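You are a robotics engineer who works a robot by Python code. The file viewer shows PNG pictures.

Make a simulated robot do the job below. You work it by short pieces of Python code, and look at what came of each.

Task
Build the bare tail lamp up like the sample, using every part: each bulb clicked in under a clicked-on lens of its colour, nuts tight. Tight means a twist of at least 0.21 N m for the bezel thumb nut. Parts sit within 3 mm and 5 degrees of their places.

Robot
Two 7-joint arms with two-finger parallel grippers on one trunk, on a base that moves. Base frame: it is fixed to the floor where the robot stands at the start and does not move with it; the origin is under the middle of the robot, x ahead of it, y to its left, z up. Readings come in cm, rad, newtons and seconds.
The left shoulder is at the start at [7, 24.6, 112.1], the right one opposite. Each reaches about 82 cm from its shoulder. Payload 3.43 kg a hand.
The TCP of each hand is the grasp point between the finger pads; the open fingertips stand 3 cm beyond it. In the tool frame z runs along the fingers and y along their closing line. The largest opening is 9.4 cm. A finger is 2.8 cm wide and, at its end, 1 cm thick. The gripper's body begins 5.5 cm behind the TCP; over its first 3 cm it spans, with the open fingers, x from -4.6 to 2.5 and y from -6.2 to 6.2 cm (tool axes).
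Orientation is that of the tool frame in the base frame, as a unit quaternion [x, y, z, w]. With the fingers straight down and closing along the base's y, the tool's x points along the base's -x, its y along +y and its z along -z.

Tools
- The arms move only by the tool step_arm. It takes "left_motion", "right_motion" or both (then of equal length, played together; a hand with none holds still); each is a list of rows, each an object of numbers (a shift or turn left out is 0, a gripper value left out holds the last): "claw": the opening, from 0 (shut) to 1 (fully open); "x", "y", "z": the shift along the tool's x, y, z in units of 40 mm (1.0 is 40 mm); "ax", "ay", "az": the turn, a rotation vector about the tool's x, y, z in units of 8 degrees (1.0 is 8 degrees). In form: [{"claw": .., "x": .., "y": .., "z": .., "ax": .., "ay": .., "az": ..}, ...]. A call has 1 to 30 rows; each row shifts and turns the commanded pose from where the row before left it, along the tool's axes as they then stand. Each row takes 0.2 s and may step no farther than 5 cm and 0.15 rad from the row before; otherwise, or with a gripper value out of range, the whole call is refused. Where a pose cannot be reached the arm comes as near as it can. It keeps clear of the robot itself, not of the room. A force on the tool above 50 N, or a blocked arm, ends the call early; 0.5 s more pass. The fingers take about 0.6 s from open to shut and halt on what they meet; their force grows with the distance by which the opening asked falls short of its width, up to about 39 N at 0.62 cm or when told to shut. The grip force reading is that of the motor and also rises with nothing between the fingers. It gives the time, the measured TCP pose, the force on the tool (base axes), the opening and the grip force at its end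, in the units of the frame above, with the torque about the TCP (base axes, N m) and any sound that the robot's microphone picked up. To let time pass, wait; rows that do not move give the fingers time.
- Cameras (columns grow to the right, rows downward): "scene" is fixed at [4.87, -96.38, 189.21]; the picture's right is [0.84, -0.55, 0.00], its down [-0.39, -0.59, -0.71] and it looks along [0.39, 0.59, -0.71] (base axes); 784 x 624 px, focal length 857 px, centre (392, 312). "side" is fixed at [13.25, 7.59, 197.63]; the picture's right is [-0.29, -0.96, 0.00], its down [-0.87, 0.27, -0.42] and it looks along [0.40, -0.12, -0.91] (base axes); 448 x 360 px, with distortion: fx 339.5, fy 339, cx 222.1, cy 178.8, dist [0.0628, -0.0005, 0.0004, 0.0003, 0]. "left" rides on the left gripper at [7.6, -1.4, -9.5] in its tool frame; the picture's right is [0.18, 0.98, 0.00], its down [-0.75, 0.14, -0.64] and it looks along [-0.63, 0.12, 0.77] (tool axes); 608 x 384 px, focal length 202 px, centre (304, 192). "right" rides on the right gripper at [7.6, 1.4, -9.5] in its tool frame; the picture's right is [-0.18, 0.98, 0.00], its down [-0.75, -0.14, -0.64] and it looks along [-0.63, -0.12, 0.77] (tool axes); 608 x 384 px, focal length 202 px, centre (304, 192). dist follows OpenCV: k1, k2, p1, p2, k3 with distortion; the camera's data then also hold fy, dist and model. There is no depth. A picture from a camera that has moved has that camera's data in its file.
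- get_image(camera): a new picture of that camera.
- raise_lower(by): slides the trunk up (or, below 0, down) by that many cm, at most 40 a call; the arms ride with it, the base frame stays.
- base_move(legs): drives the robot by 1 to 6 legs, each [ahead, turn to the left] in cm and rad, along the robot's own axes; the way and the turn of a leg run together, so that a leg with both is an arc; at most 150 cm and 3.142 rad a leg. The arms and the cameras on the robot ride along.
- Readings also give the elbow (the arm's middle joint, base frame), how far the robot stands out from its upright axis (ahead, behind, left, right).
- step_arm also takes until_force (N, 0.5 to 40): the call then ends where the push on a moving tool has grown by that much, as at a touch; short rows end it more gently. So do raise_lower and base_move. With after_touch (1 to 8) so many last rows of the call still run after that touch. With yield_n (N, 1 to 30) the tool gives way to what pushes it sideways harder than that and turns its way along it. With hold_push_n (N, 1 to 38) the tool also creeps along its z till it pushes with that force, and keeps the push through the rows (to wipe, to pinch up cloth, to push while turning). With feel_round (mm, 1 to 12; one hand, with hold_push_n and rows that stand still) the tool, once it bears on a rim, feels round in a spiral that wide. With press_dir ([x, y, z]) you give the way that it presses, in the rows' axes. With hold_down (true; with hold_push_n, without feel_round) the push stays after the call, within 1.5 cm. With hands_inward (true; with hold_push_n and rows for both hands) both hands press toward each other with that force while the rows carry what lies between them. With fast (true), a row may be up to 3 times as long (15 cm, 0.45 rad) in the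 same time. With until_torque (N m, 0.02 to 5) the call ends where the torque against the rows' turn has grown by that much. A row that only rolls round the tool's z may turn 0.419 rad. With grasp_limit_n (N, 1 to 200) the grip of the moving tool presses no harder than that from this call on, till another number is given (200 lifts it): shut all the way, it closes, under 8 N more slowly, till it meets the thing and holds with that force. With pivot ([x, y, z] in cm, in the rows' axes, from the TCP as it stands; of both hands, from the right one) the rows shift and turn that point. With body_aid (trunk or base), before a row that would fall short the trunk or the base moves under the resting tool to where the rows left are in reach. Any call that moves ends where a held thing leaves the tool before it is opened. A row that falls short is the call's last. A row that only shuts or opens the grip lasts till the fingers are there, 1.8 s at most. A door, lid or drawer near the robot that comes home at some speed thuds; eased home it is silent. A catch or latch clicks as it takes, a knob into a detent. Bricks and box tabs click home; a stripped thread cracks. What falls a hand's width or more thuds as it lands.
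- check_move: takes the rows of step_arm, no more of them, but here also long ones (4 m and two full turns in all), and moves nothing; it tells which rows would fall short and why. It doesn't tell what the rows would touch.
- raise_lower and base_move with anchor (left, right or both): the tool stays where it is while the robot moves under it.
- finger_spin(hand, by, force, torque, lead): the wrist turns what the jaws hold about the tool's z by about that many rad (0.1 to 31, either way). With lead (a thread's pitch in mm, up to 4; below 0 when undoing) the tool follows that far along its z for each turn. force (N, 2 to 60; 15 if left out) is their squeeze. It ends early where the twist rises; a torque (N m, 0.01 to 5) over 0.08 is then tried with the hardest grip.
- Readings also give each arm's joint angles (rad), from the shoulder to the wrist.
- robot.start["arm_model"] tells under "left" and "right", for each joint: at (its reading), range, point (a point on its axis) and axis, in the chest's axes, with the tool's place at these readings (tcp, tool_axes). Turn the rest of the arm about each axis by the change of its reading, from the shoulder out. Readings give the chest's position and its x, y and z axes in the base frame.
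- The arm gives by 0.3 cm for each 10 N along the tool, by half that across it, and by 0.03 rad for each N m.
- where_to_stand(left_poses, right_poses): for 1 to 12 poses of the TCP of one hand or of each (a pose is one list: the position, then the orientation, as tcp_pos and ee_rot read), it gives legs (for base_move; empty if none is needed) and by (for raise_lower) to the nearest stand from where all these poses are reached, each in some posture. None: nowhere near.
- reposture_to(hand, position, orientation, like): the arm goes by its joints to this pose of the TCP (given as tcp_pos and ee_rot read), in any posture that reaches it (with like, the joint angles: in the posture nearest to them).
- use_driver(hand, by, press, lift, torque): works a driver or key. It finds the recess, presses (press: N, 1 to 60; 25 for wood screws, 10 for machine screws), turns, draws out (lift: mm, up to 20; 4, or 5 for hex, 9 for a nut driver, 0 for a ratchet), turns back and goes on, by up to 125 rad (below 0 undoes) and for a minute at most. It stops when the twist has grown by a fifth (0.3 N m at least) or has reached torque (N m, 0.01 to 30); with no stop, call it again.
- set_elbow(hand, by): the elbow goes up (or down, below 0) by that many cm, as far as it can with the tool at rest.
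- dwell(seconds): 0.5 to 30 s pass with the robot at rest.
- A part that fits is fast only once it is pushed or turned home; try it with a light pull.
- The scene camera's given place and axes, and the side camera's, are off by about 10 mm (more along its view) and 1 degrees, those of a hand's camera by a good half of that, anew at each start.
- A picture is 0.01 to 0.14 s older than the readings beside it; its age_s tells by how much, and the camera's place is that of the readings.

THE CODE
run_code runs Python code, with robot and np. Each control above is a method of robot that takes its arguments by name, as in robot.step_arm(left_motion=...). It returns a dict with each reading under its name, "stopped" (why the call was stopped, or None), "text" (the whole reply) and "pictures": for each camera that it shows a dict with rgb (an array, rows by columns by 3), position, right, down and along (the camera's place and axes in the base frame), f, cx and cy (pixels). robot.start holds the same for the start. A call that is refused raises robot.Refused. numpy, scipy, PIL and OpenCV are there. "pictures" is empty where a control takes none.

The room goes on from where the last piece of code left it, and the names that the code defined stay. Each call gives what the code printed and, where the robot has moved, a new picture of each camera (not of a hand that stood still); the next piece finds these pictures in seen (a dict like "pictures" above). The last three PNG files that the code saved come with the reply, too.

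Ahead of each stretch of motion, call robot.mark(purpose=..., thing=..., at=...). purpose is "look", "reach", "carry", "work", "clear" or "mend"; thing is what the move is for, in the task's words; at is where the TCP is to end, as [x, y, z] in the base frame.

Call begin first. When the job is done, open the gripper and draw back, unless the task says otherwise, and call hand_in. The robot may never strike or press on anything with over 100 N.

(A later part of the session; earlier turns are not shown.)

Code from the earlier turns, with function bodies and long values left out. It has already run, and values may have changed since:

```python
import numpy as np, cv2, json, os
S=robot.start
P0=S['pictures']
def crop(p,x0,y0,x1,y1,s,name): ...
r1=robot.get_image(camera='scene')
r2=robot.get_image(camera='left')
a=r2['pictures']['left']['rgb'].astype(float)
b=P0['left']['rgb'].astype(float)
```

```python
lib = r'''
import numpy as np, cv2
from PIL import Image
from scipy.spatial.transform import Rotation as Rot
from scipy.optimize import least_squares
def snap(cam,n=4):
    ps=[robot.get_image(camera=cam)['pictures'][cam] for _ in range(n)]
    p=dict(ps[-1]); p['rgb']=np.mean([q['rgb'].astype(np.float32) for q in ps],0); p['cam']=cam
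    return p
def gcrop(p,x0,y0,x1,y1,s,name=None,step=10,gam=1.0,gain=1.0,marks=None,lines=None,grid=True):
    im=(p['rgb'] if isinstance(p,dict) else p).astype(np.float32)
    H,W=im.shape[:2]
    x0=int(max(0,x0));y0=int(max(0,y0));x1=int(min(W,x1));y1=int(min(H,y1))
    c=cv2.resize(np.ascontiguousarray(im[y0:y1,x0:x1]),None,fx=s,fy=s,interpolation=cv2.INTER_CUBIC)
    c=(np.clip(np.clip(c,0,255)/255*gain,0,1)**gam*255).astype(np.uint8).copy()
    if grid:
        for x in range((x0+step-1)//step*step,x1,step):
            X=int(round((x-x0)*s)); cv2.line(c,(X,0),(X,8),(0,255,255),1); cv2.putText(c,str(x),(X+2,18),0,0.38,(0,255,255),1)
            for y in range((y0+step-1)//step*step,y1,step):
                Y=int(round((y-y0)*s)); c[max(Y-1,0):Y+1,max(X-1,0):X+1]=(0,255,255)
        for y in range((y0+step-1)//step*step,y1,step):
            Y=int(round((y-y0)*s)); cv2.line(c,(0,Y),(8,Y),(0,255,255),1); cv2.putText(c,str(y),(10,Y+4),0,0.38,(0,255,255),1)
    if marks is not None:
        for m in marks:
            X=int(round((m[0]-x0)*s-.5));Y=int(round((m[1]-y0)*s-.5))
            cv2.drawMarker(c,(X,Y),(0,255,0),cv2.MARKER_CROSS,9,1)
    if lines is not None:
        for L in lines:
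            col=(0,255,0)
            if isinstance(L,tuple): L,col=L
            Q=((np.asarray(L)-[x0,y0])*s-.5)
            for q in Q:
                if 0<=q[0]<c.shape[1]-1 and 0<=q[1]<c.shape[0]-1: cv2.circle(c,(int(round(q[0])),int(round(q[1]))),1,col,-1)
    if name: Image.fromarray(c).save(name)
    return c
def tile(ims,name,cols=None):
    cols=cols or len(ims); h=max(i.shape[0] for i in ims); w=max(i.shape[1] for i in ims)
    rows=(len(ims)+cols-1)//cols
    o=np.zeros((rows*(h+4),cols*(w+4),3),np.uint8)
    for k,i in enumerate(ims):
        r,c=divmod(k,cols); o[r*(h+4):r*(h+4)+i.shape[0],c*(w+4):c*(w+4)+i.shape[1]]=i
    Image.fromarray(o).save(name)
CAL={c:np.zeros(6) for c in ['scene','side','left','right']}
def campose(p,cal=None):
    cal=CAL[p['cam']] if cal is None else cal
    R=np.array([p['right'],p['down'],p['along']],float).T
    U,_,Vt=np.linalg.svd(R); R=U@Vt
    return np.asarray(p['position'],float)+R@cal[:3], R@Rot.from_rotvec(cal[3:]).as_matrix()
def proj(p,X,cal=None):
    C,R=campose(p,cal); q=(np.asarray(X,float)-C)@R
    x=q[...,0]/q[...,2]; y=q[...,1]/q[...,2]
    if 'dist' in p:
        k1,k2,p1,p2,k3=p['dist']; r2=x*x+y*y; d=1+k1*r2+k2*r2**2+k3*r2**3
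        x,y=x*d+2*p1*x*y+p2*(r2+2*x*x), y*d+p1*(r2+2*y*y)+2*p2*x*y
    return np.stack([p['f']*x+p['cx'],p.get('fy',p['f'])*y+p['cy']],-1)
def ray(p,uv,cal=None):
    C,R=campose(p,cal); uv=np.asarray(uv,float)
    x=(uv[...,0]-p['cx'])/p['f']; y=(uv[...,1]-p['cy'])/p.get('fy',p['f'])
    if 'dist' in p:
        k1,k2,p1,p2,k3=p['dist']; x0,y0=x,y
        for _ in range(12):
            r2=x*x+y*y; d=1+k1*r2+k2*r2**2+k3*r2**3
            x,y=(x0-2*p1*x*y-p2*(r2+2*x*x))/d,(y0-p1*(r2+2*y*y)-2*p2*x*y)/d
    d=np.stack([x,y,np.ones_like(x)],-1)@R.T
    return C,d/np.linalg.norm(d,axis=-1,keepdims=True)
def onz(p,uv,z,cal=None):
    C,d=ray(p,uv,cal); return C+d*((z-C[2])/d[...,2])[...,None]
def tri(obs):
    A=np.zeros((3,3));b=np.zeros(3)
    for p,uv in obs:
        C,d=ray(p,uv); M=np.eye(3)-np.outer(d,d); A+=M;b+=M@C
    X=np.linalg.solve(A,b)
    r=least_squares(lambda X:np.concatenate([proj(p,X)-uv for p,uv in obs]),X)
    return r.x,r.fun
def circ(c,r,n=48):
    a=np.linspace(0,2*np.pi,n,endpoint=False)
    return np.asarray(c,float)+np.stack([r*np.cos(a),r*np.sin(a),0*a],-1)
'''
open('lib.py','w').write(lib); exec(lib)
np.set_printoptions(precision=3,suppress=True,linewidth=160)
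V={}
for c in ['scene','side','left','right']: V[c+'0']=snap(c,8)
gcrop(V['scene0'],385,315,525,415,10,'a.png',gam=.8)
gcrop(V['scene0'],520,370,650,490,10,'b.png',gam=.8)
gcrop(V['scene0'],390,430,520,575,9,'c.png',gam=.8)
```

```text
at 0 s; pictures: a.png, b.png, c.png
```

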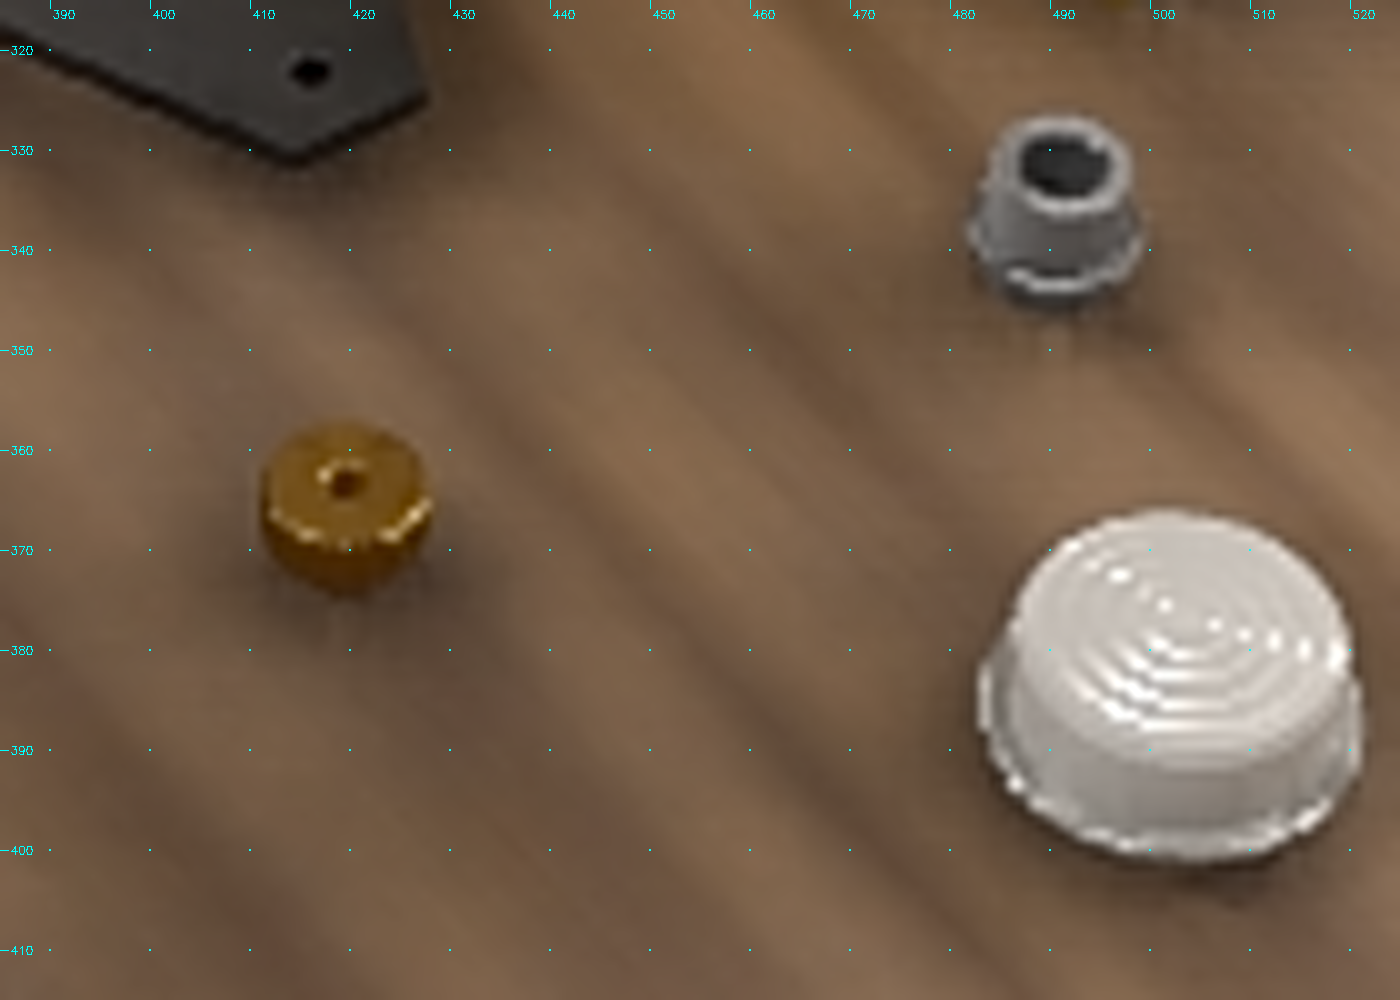

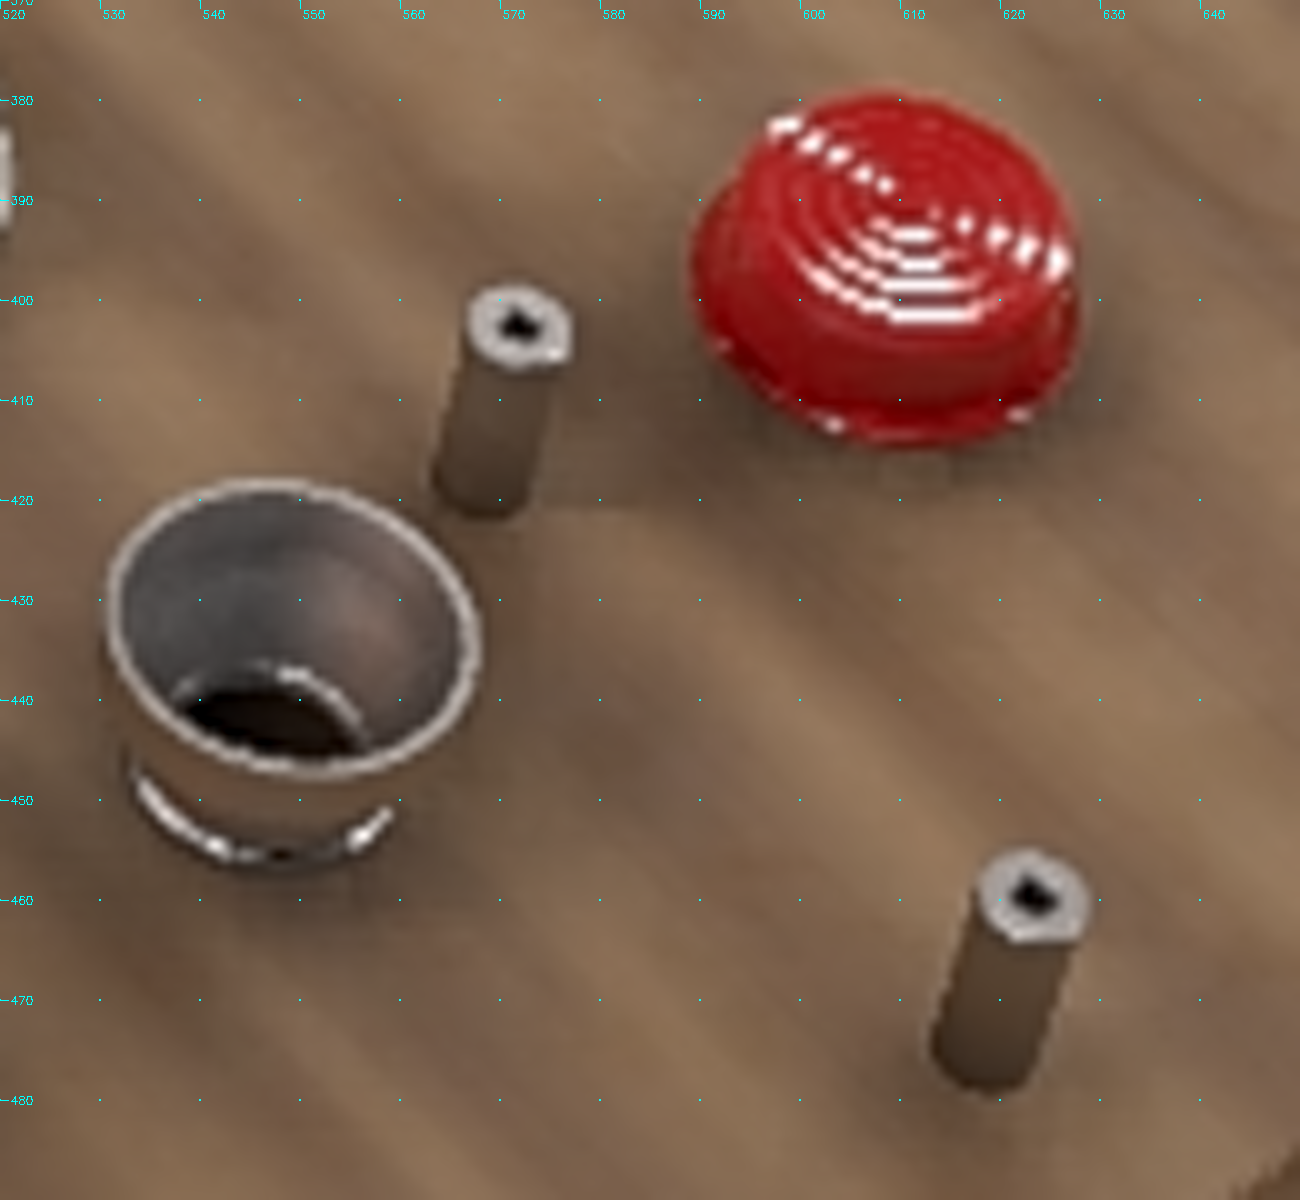

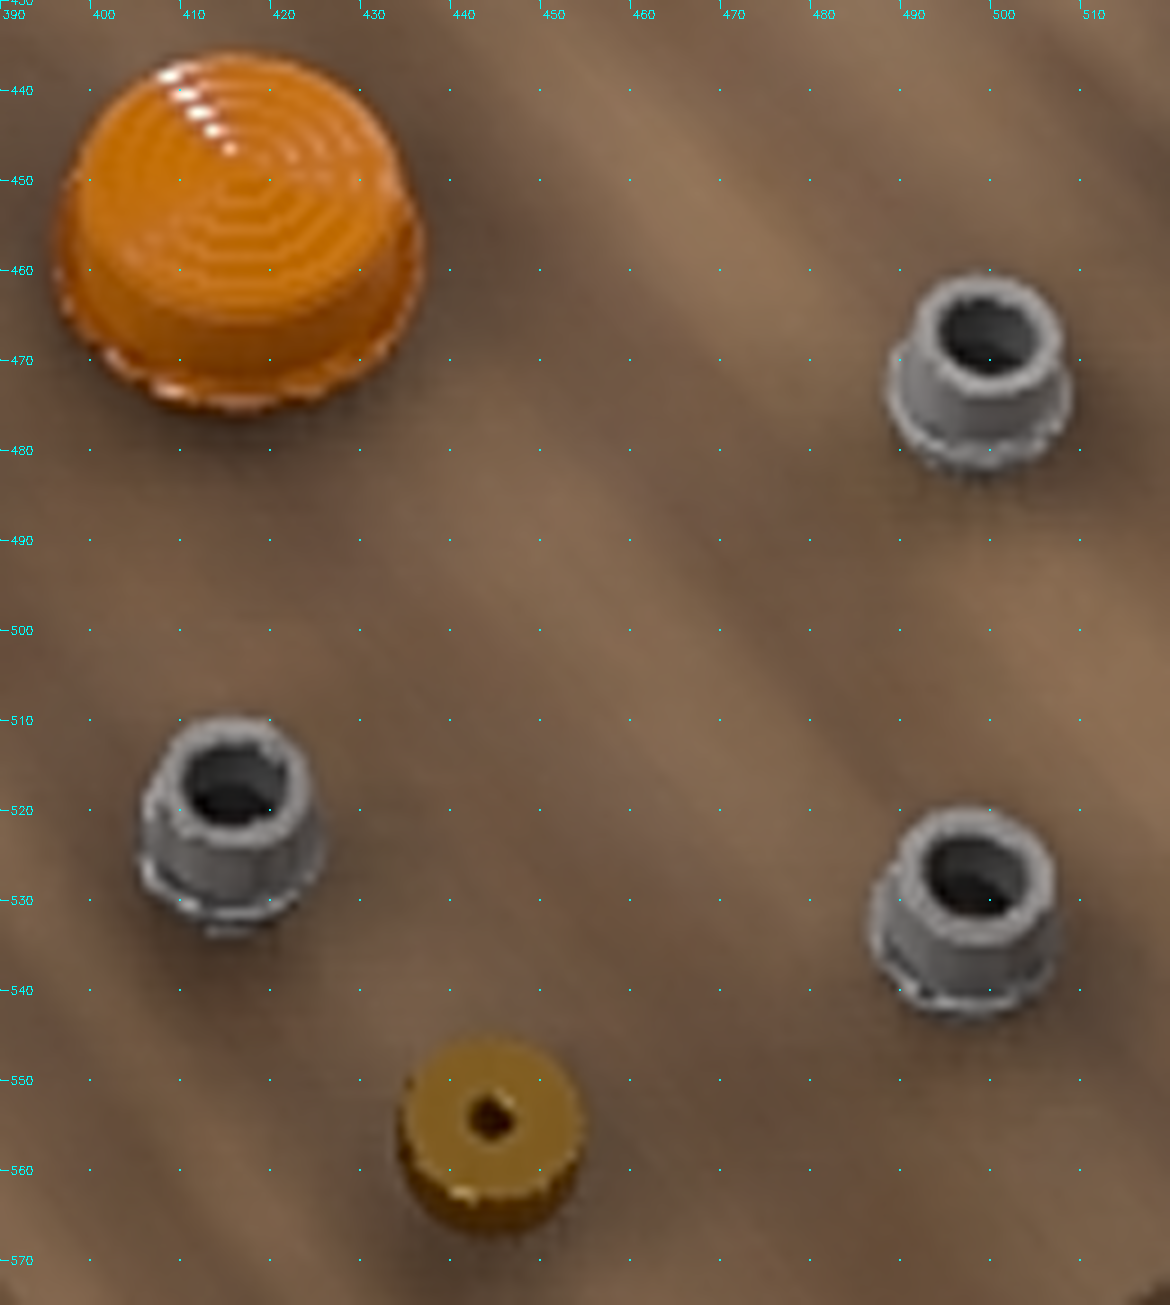

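```python
gcrop(V['side0'],230,95,360,225,10,'a.png',gam=.8)
gcrop(V['right0'],240,100,390,240,9,'b.png',gam=.8)
gcrop(V['left0'],10,45,230,200,7,'c.png',gam=.8)
```

```text
at 0 s; pictures: a.png, b.png, c.png
```

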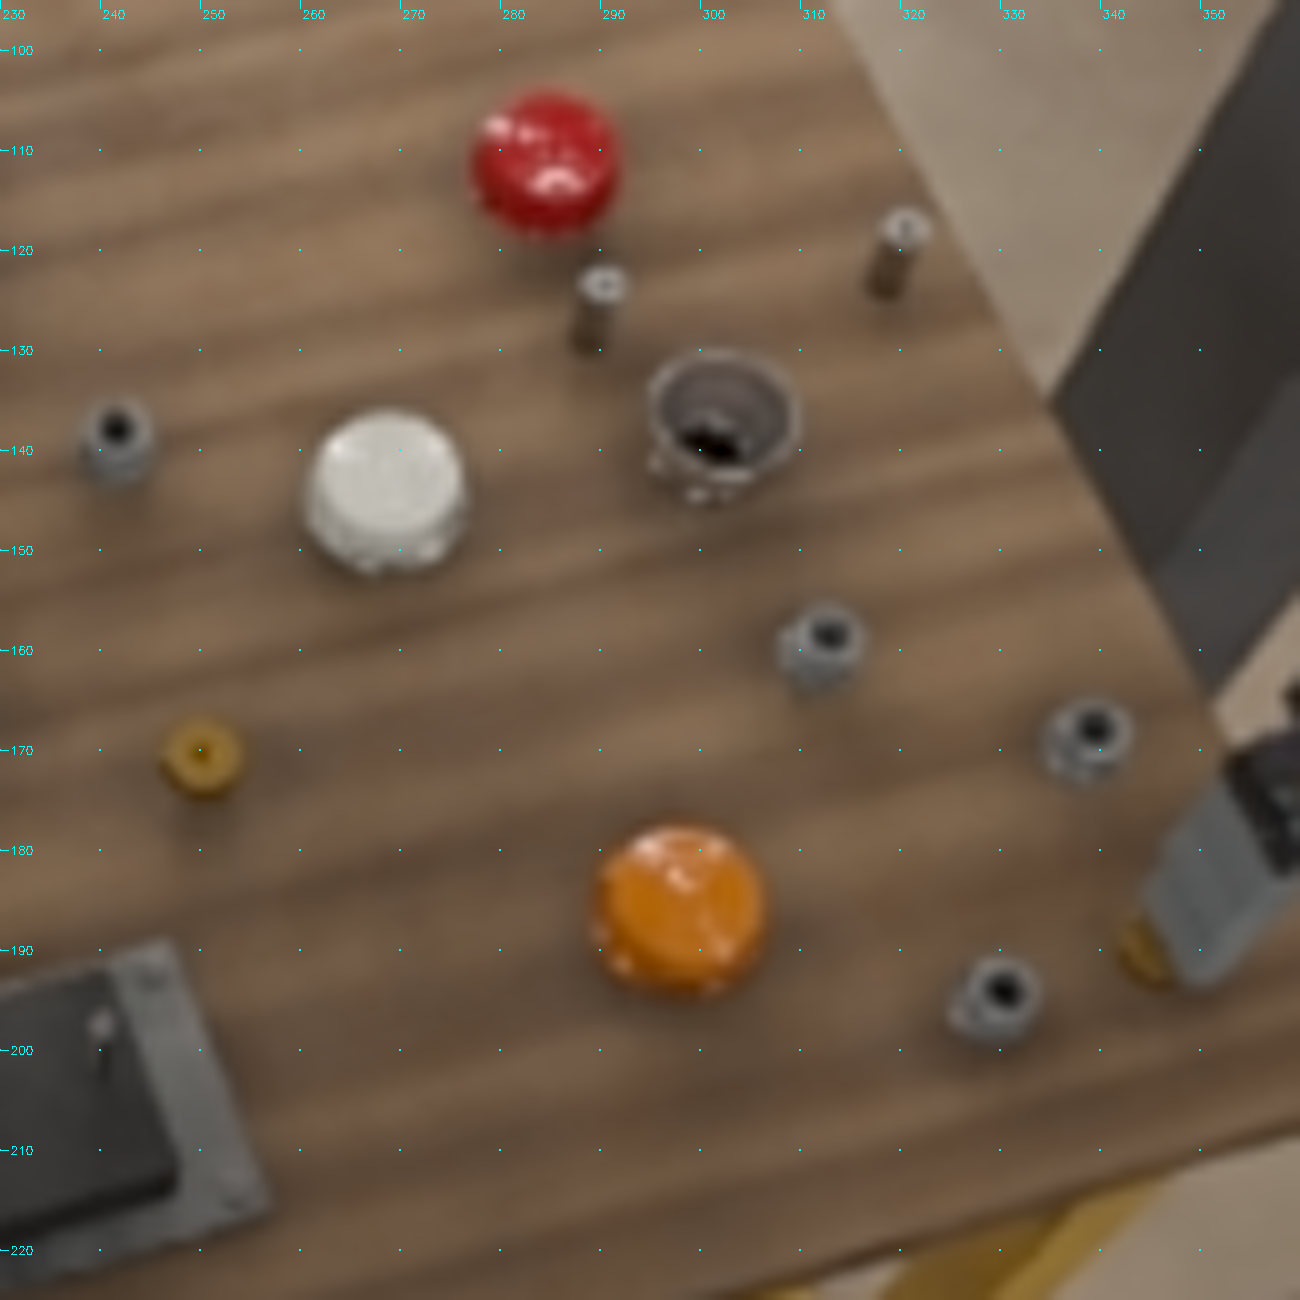

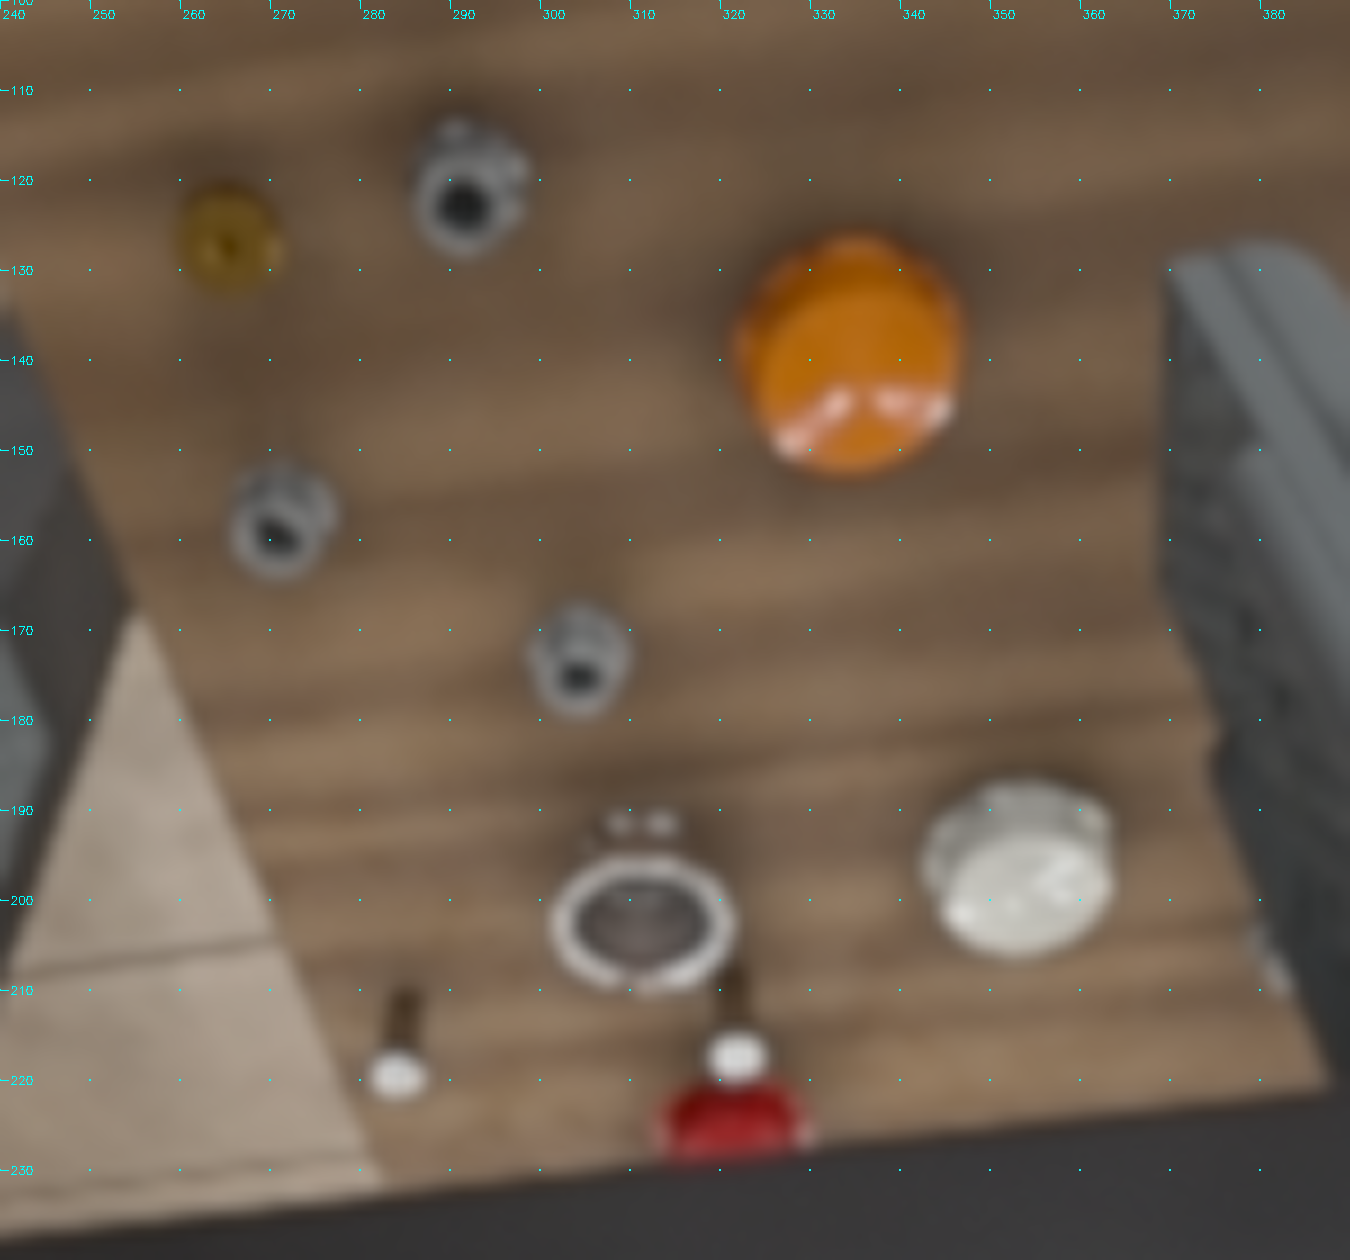

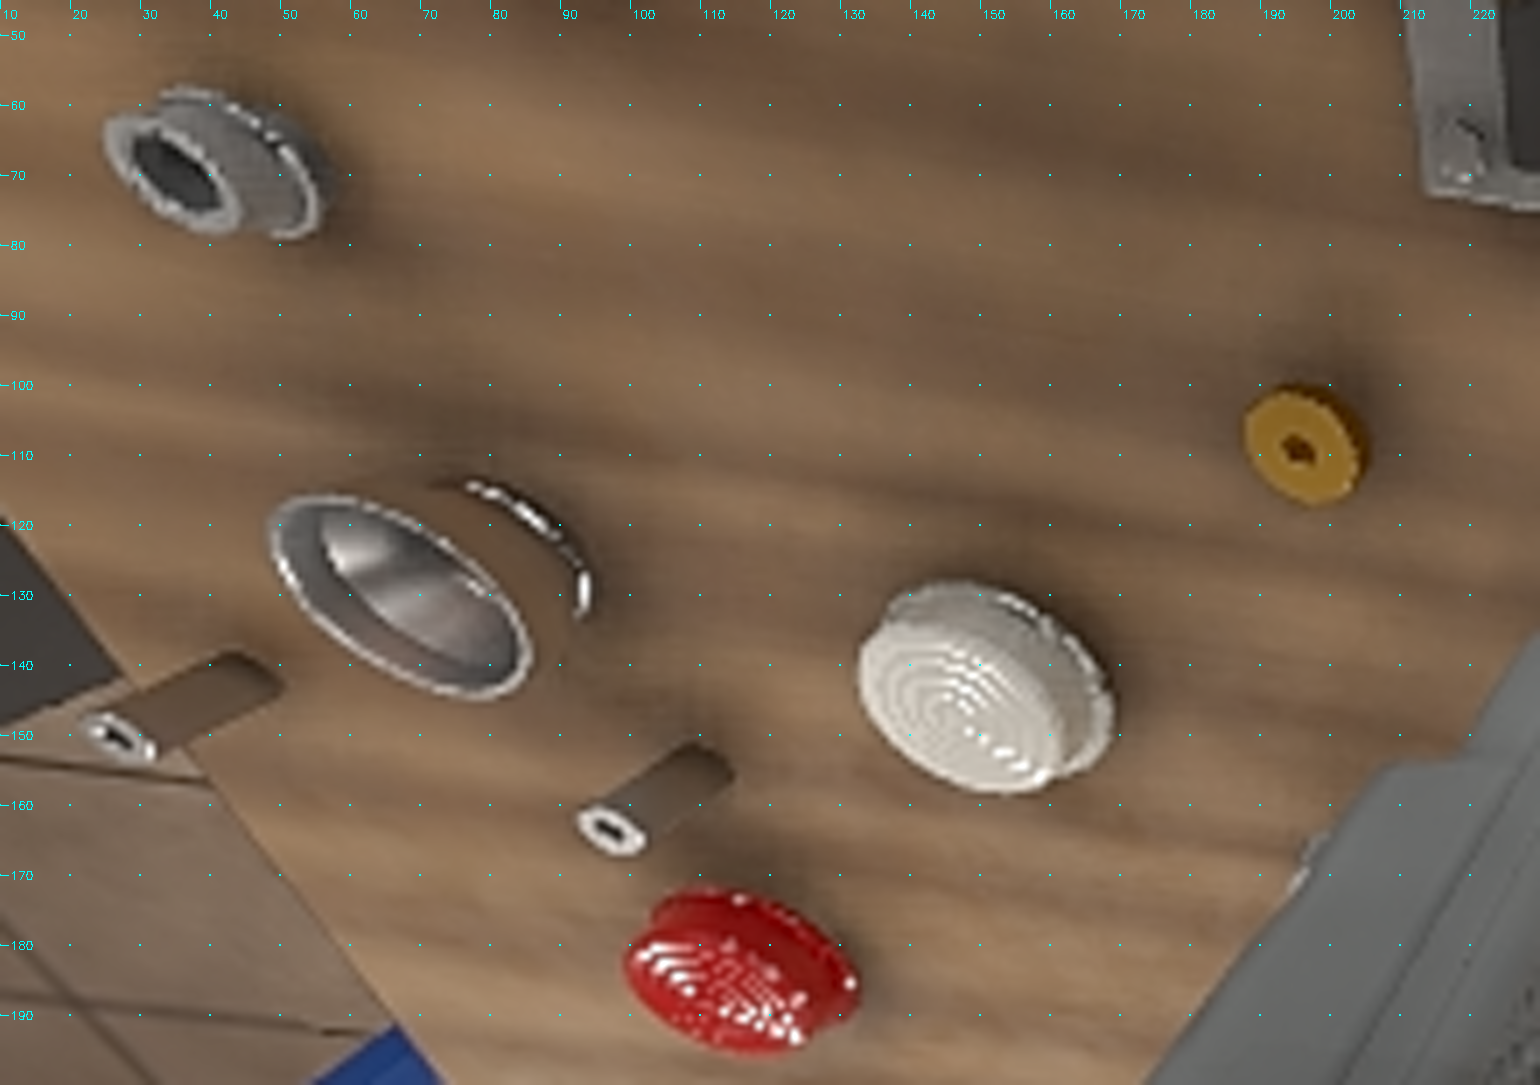

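```python
gcrop(V['side0'],35,175,235,280,8,'a.png',gam=.7)
gcrop(V['right0'],400,55,608,200,7,'b.png',gam=.7)
gcrop(V['left0'],410,30,608,210,7,'c.png',gam=.7)
```

```text
at 0 s; pictures: a.png, b.png, c.png
```

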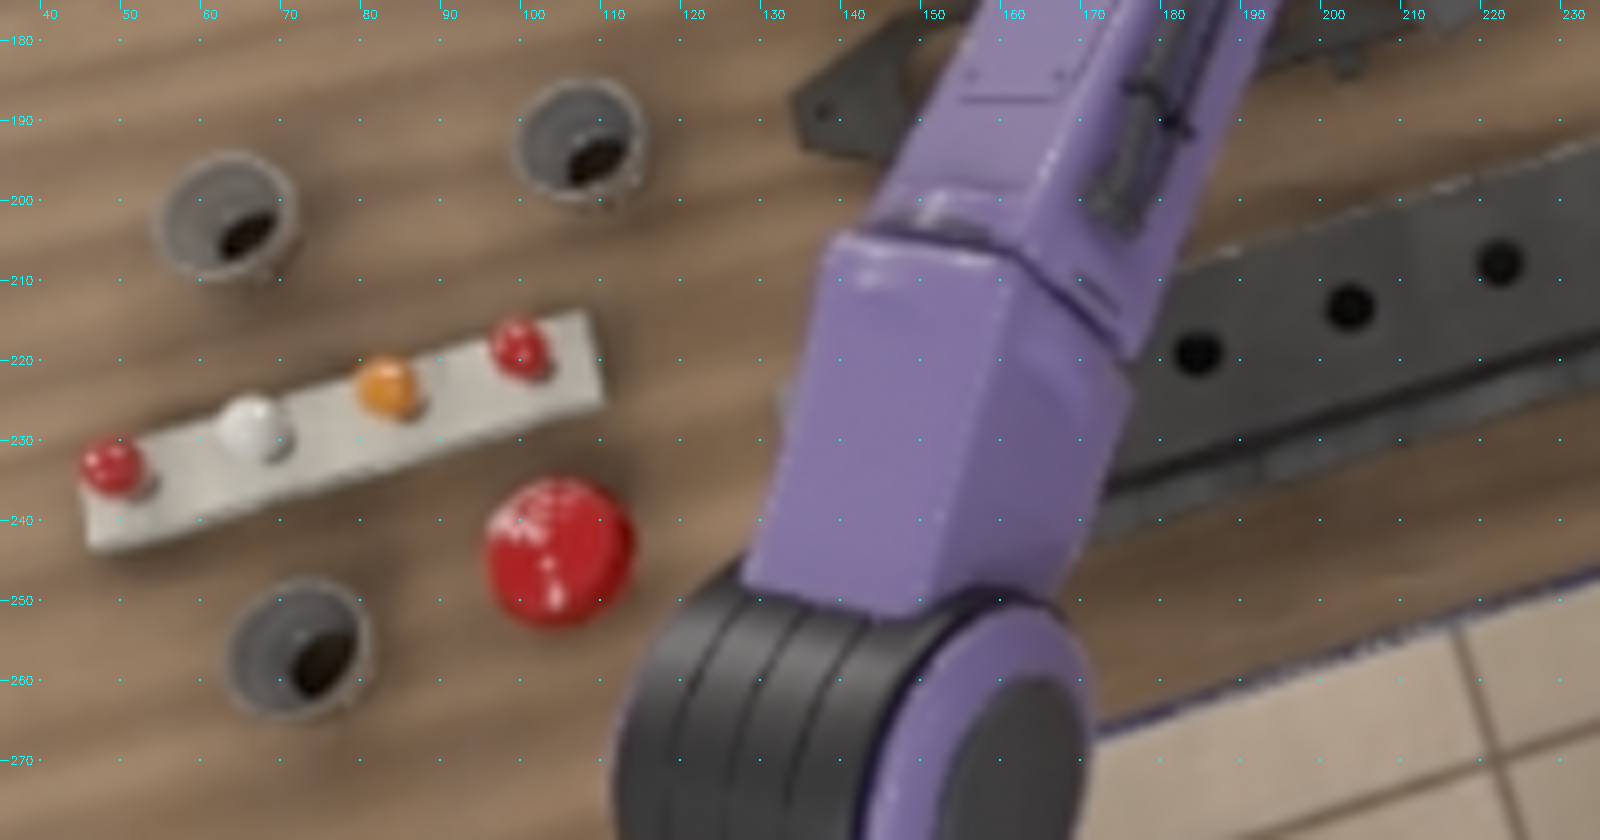

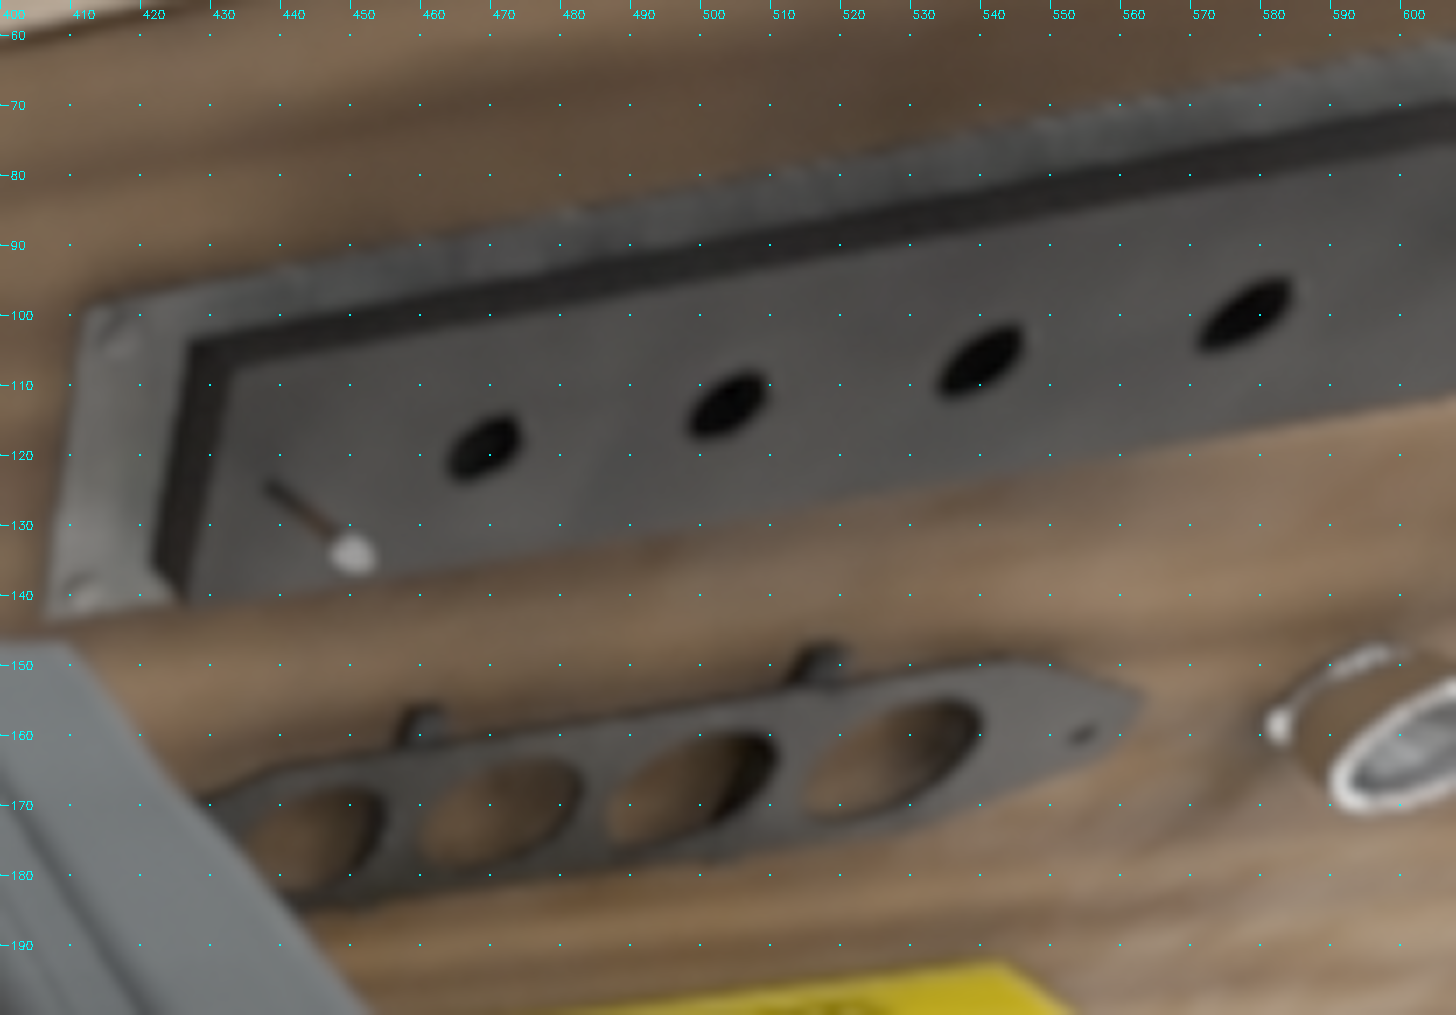

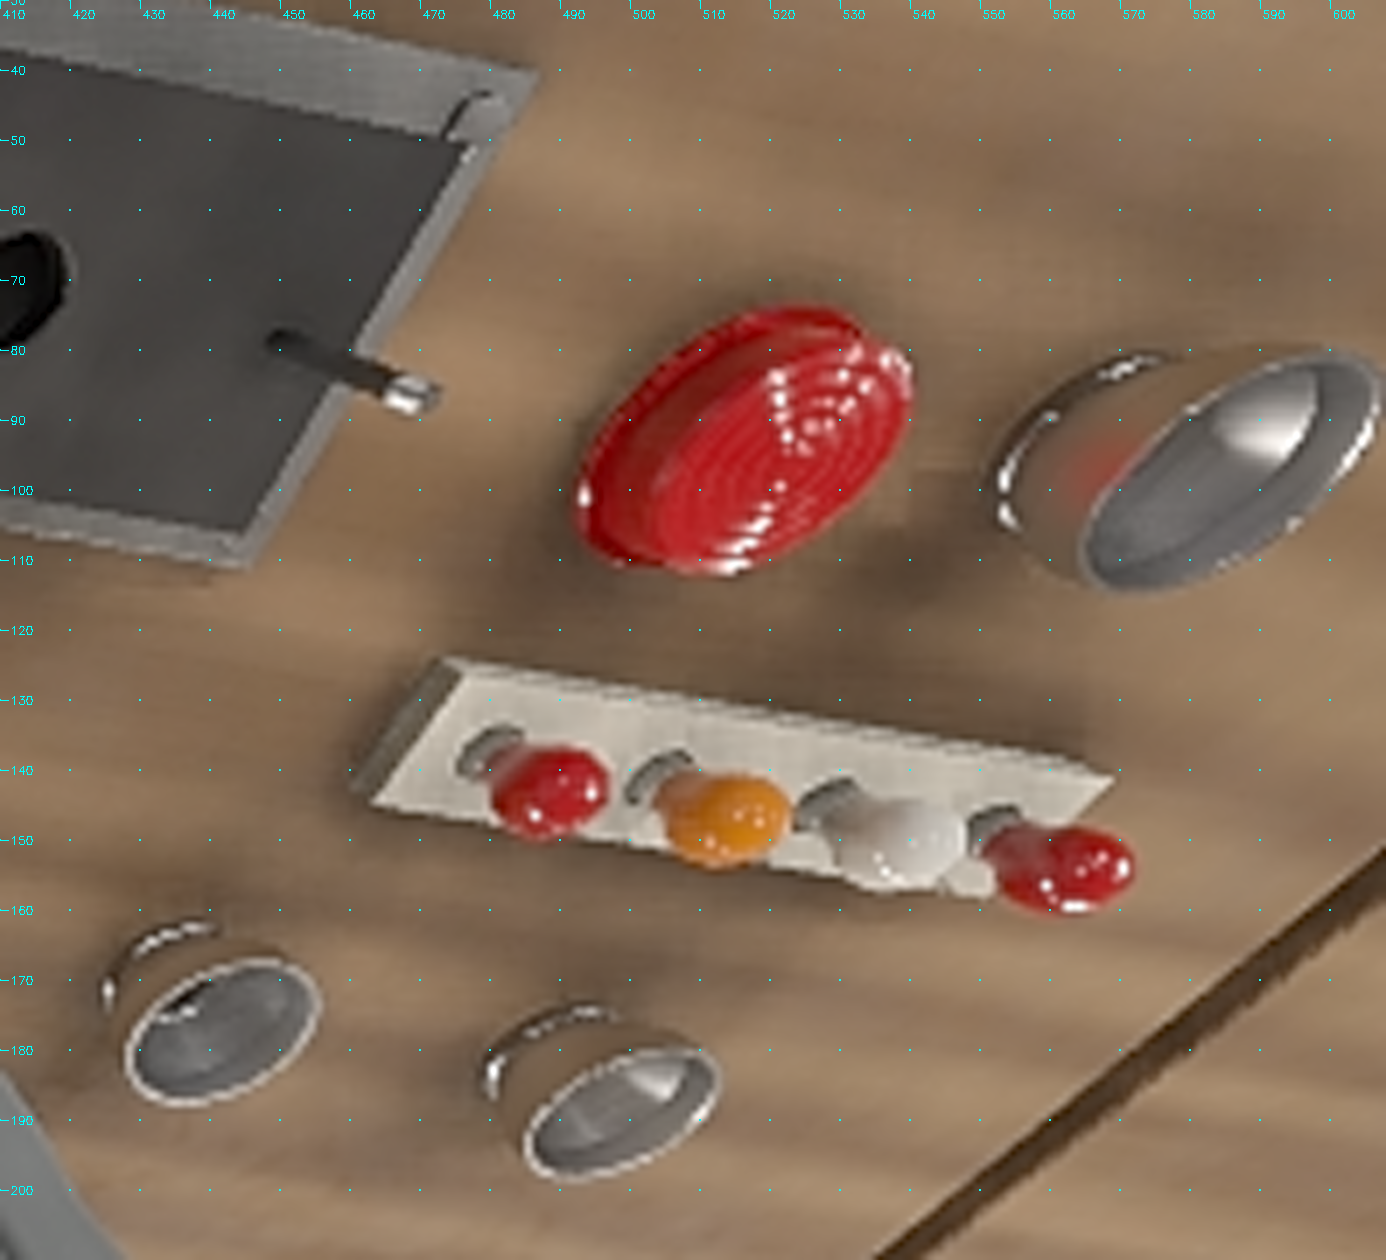

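```python
gcrop(V['left0'],205,20,425,180,7,'a.png',gam=.6)
gcrop(V['scene0'],160,135,290,275,9,'b.png',gam=.7)
gcrop(V['scene0'],280,330,400,410,9,'c.png',gam=.7)
```

```text
at 0 s; pictures: a.png, b.png, c.png
```

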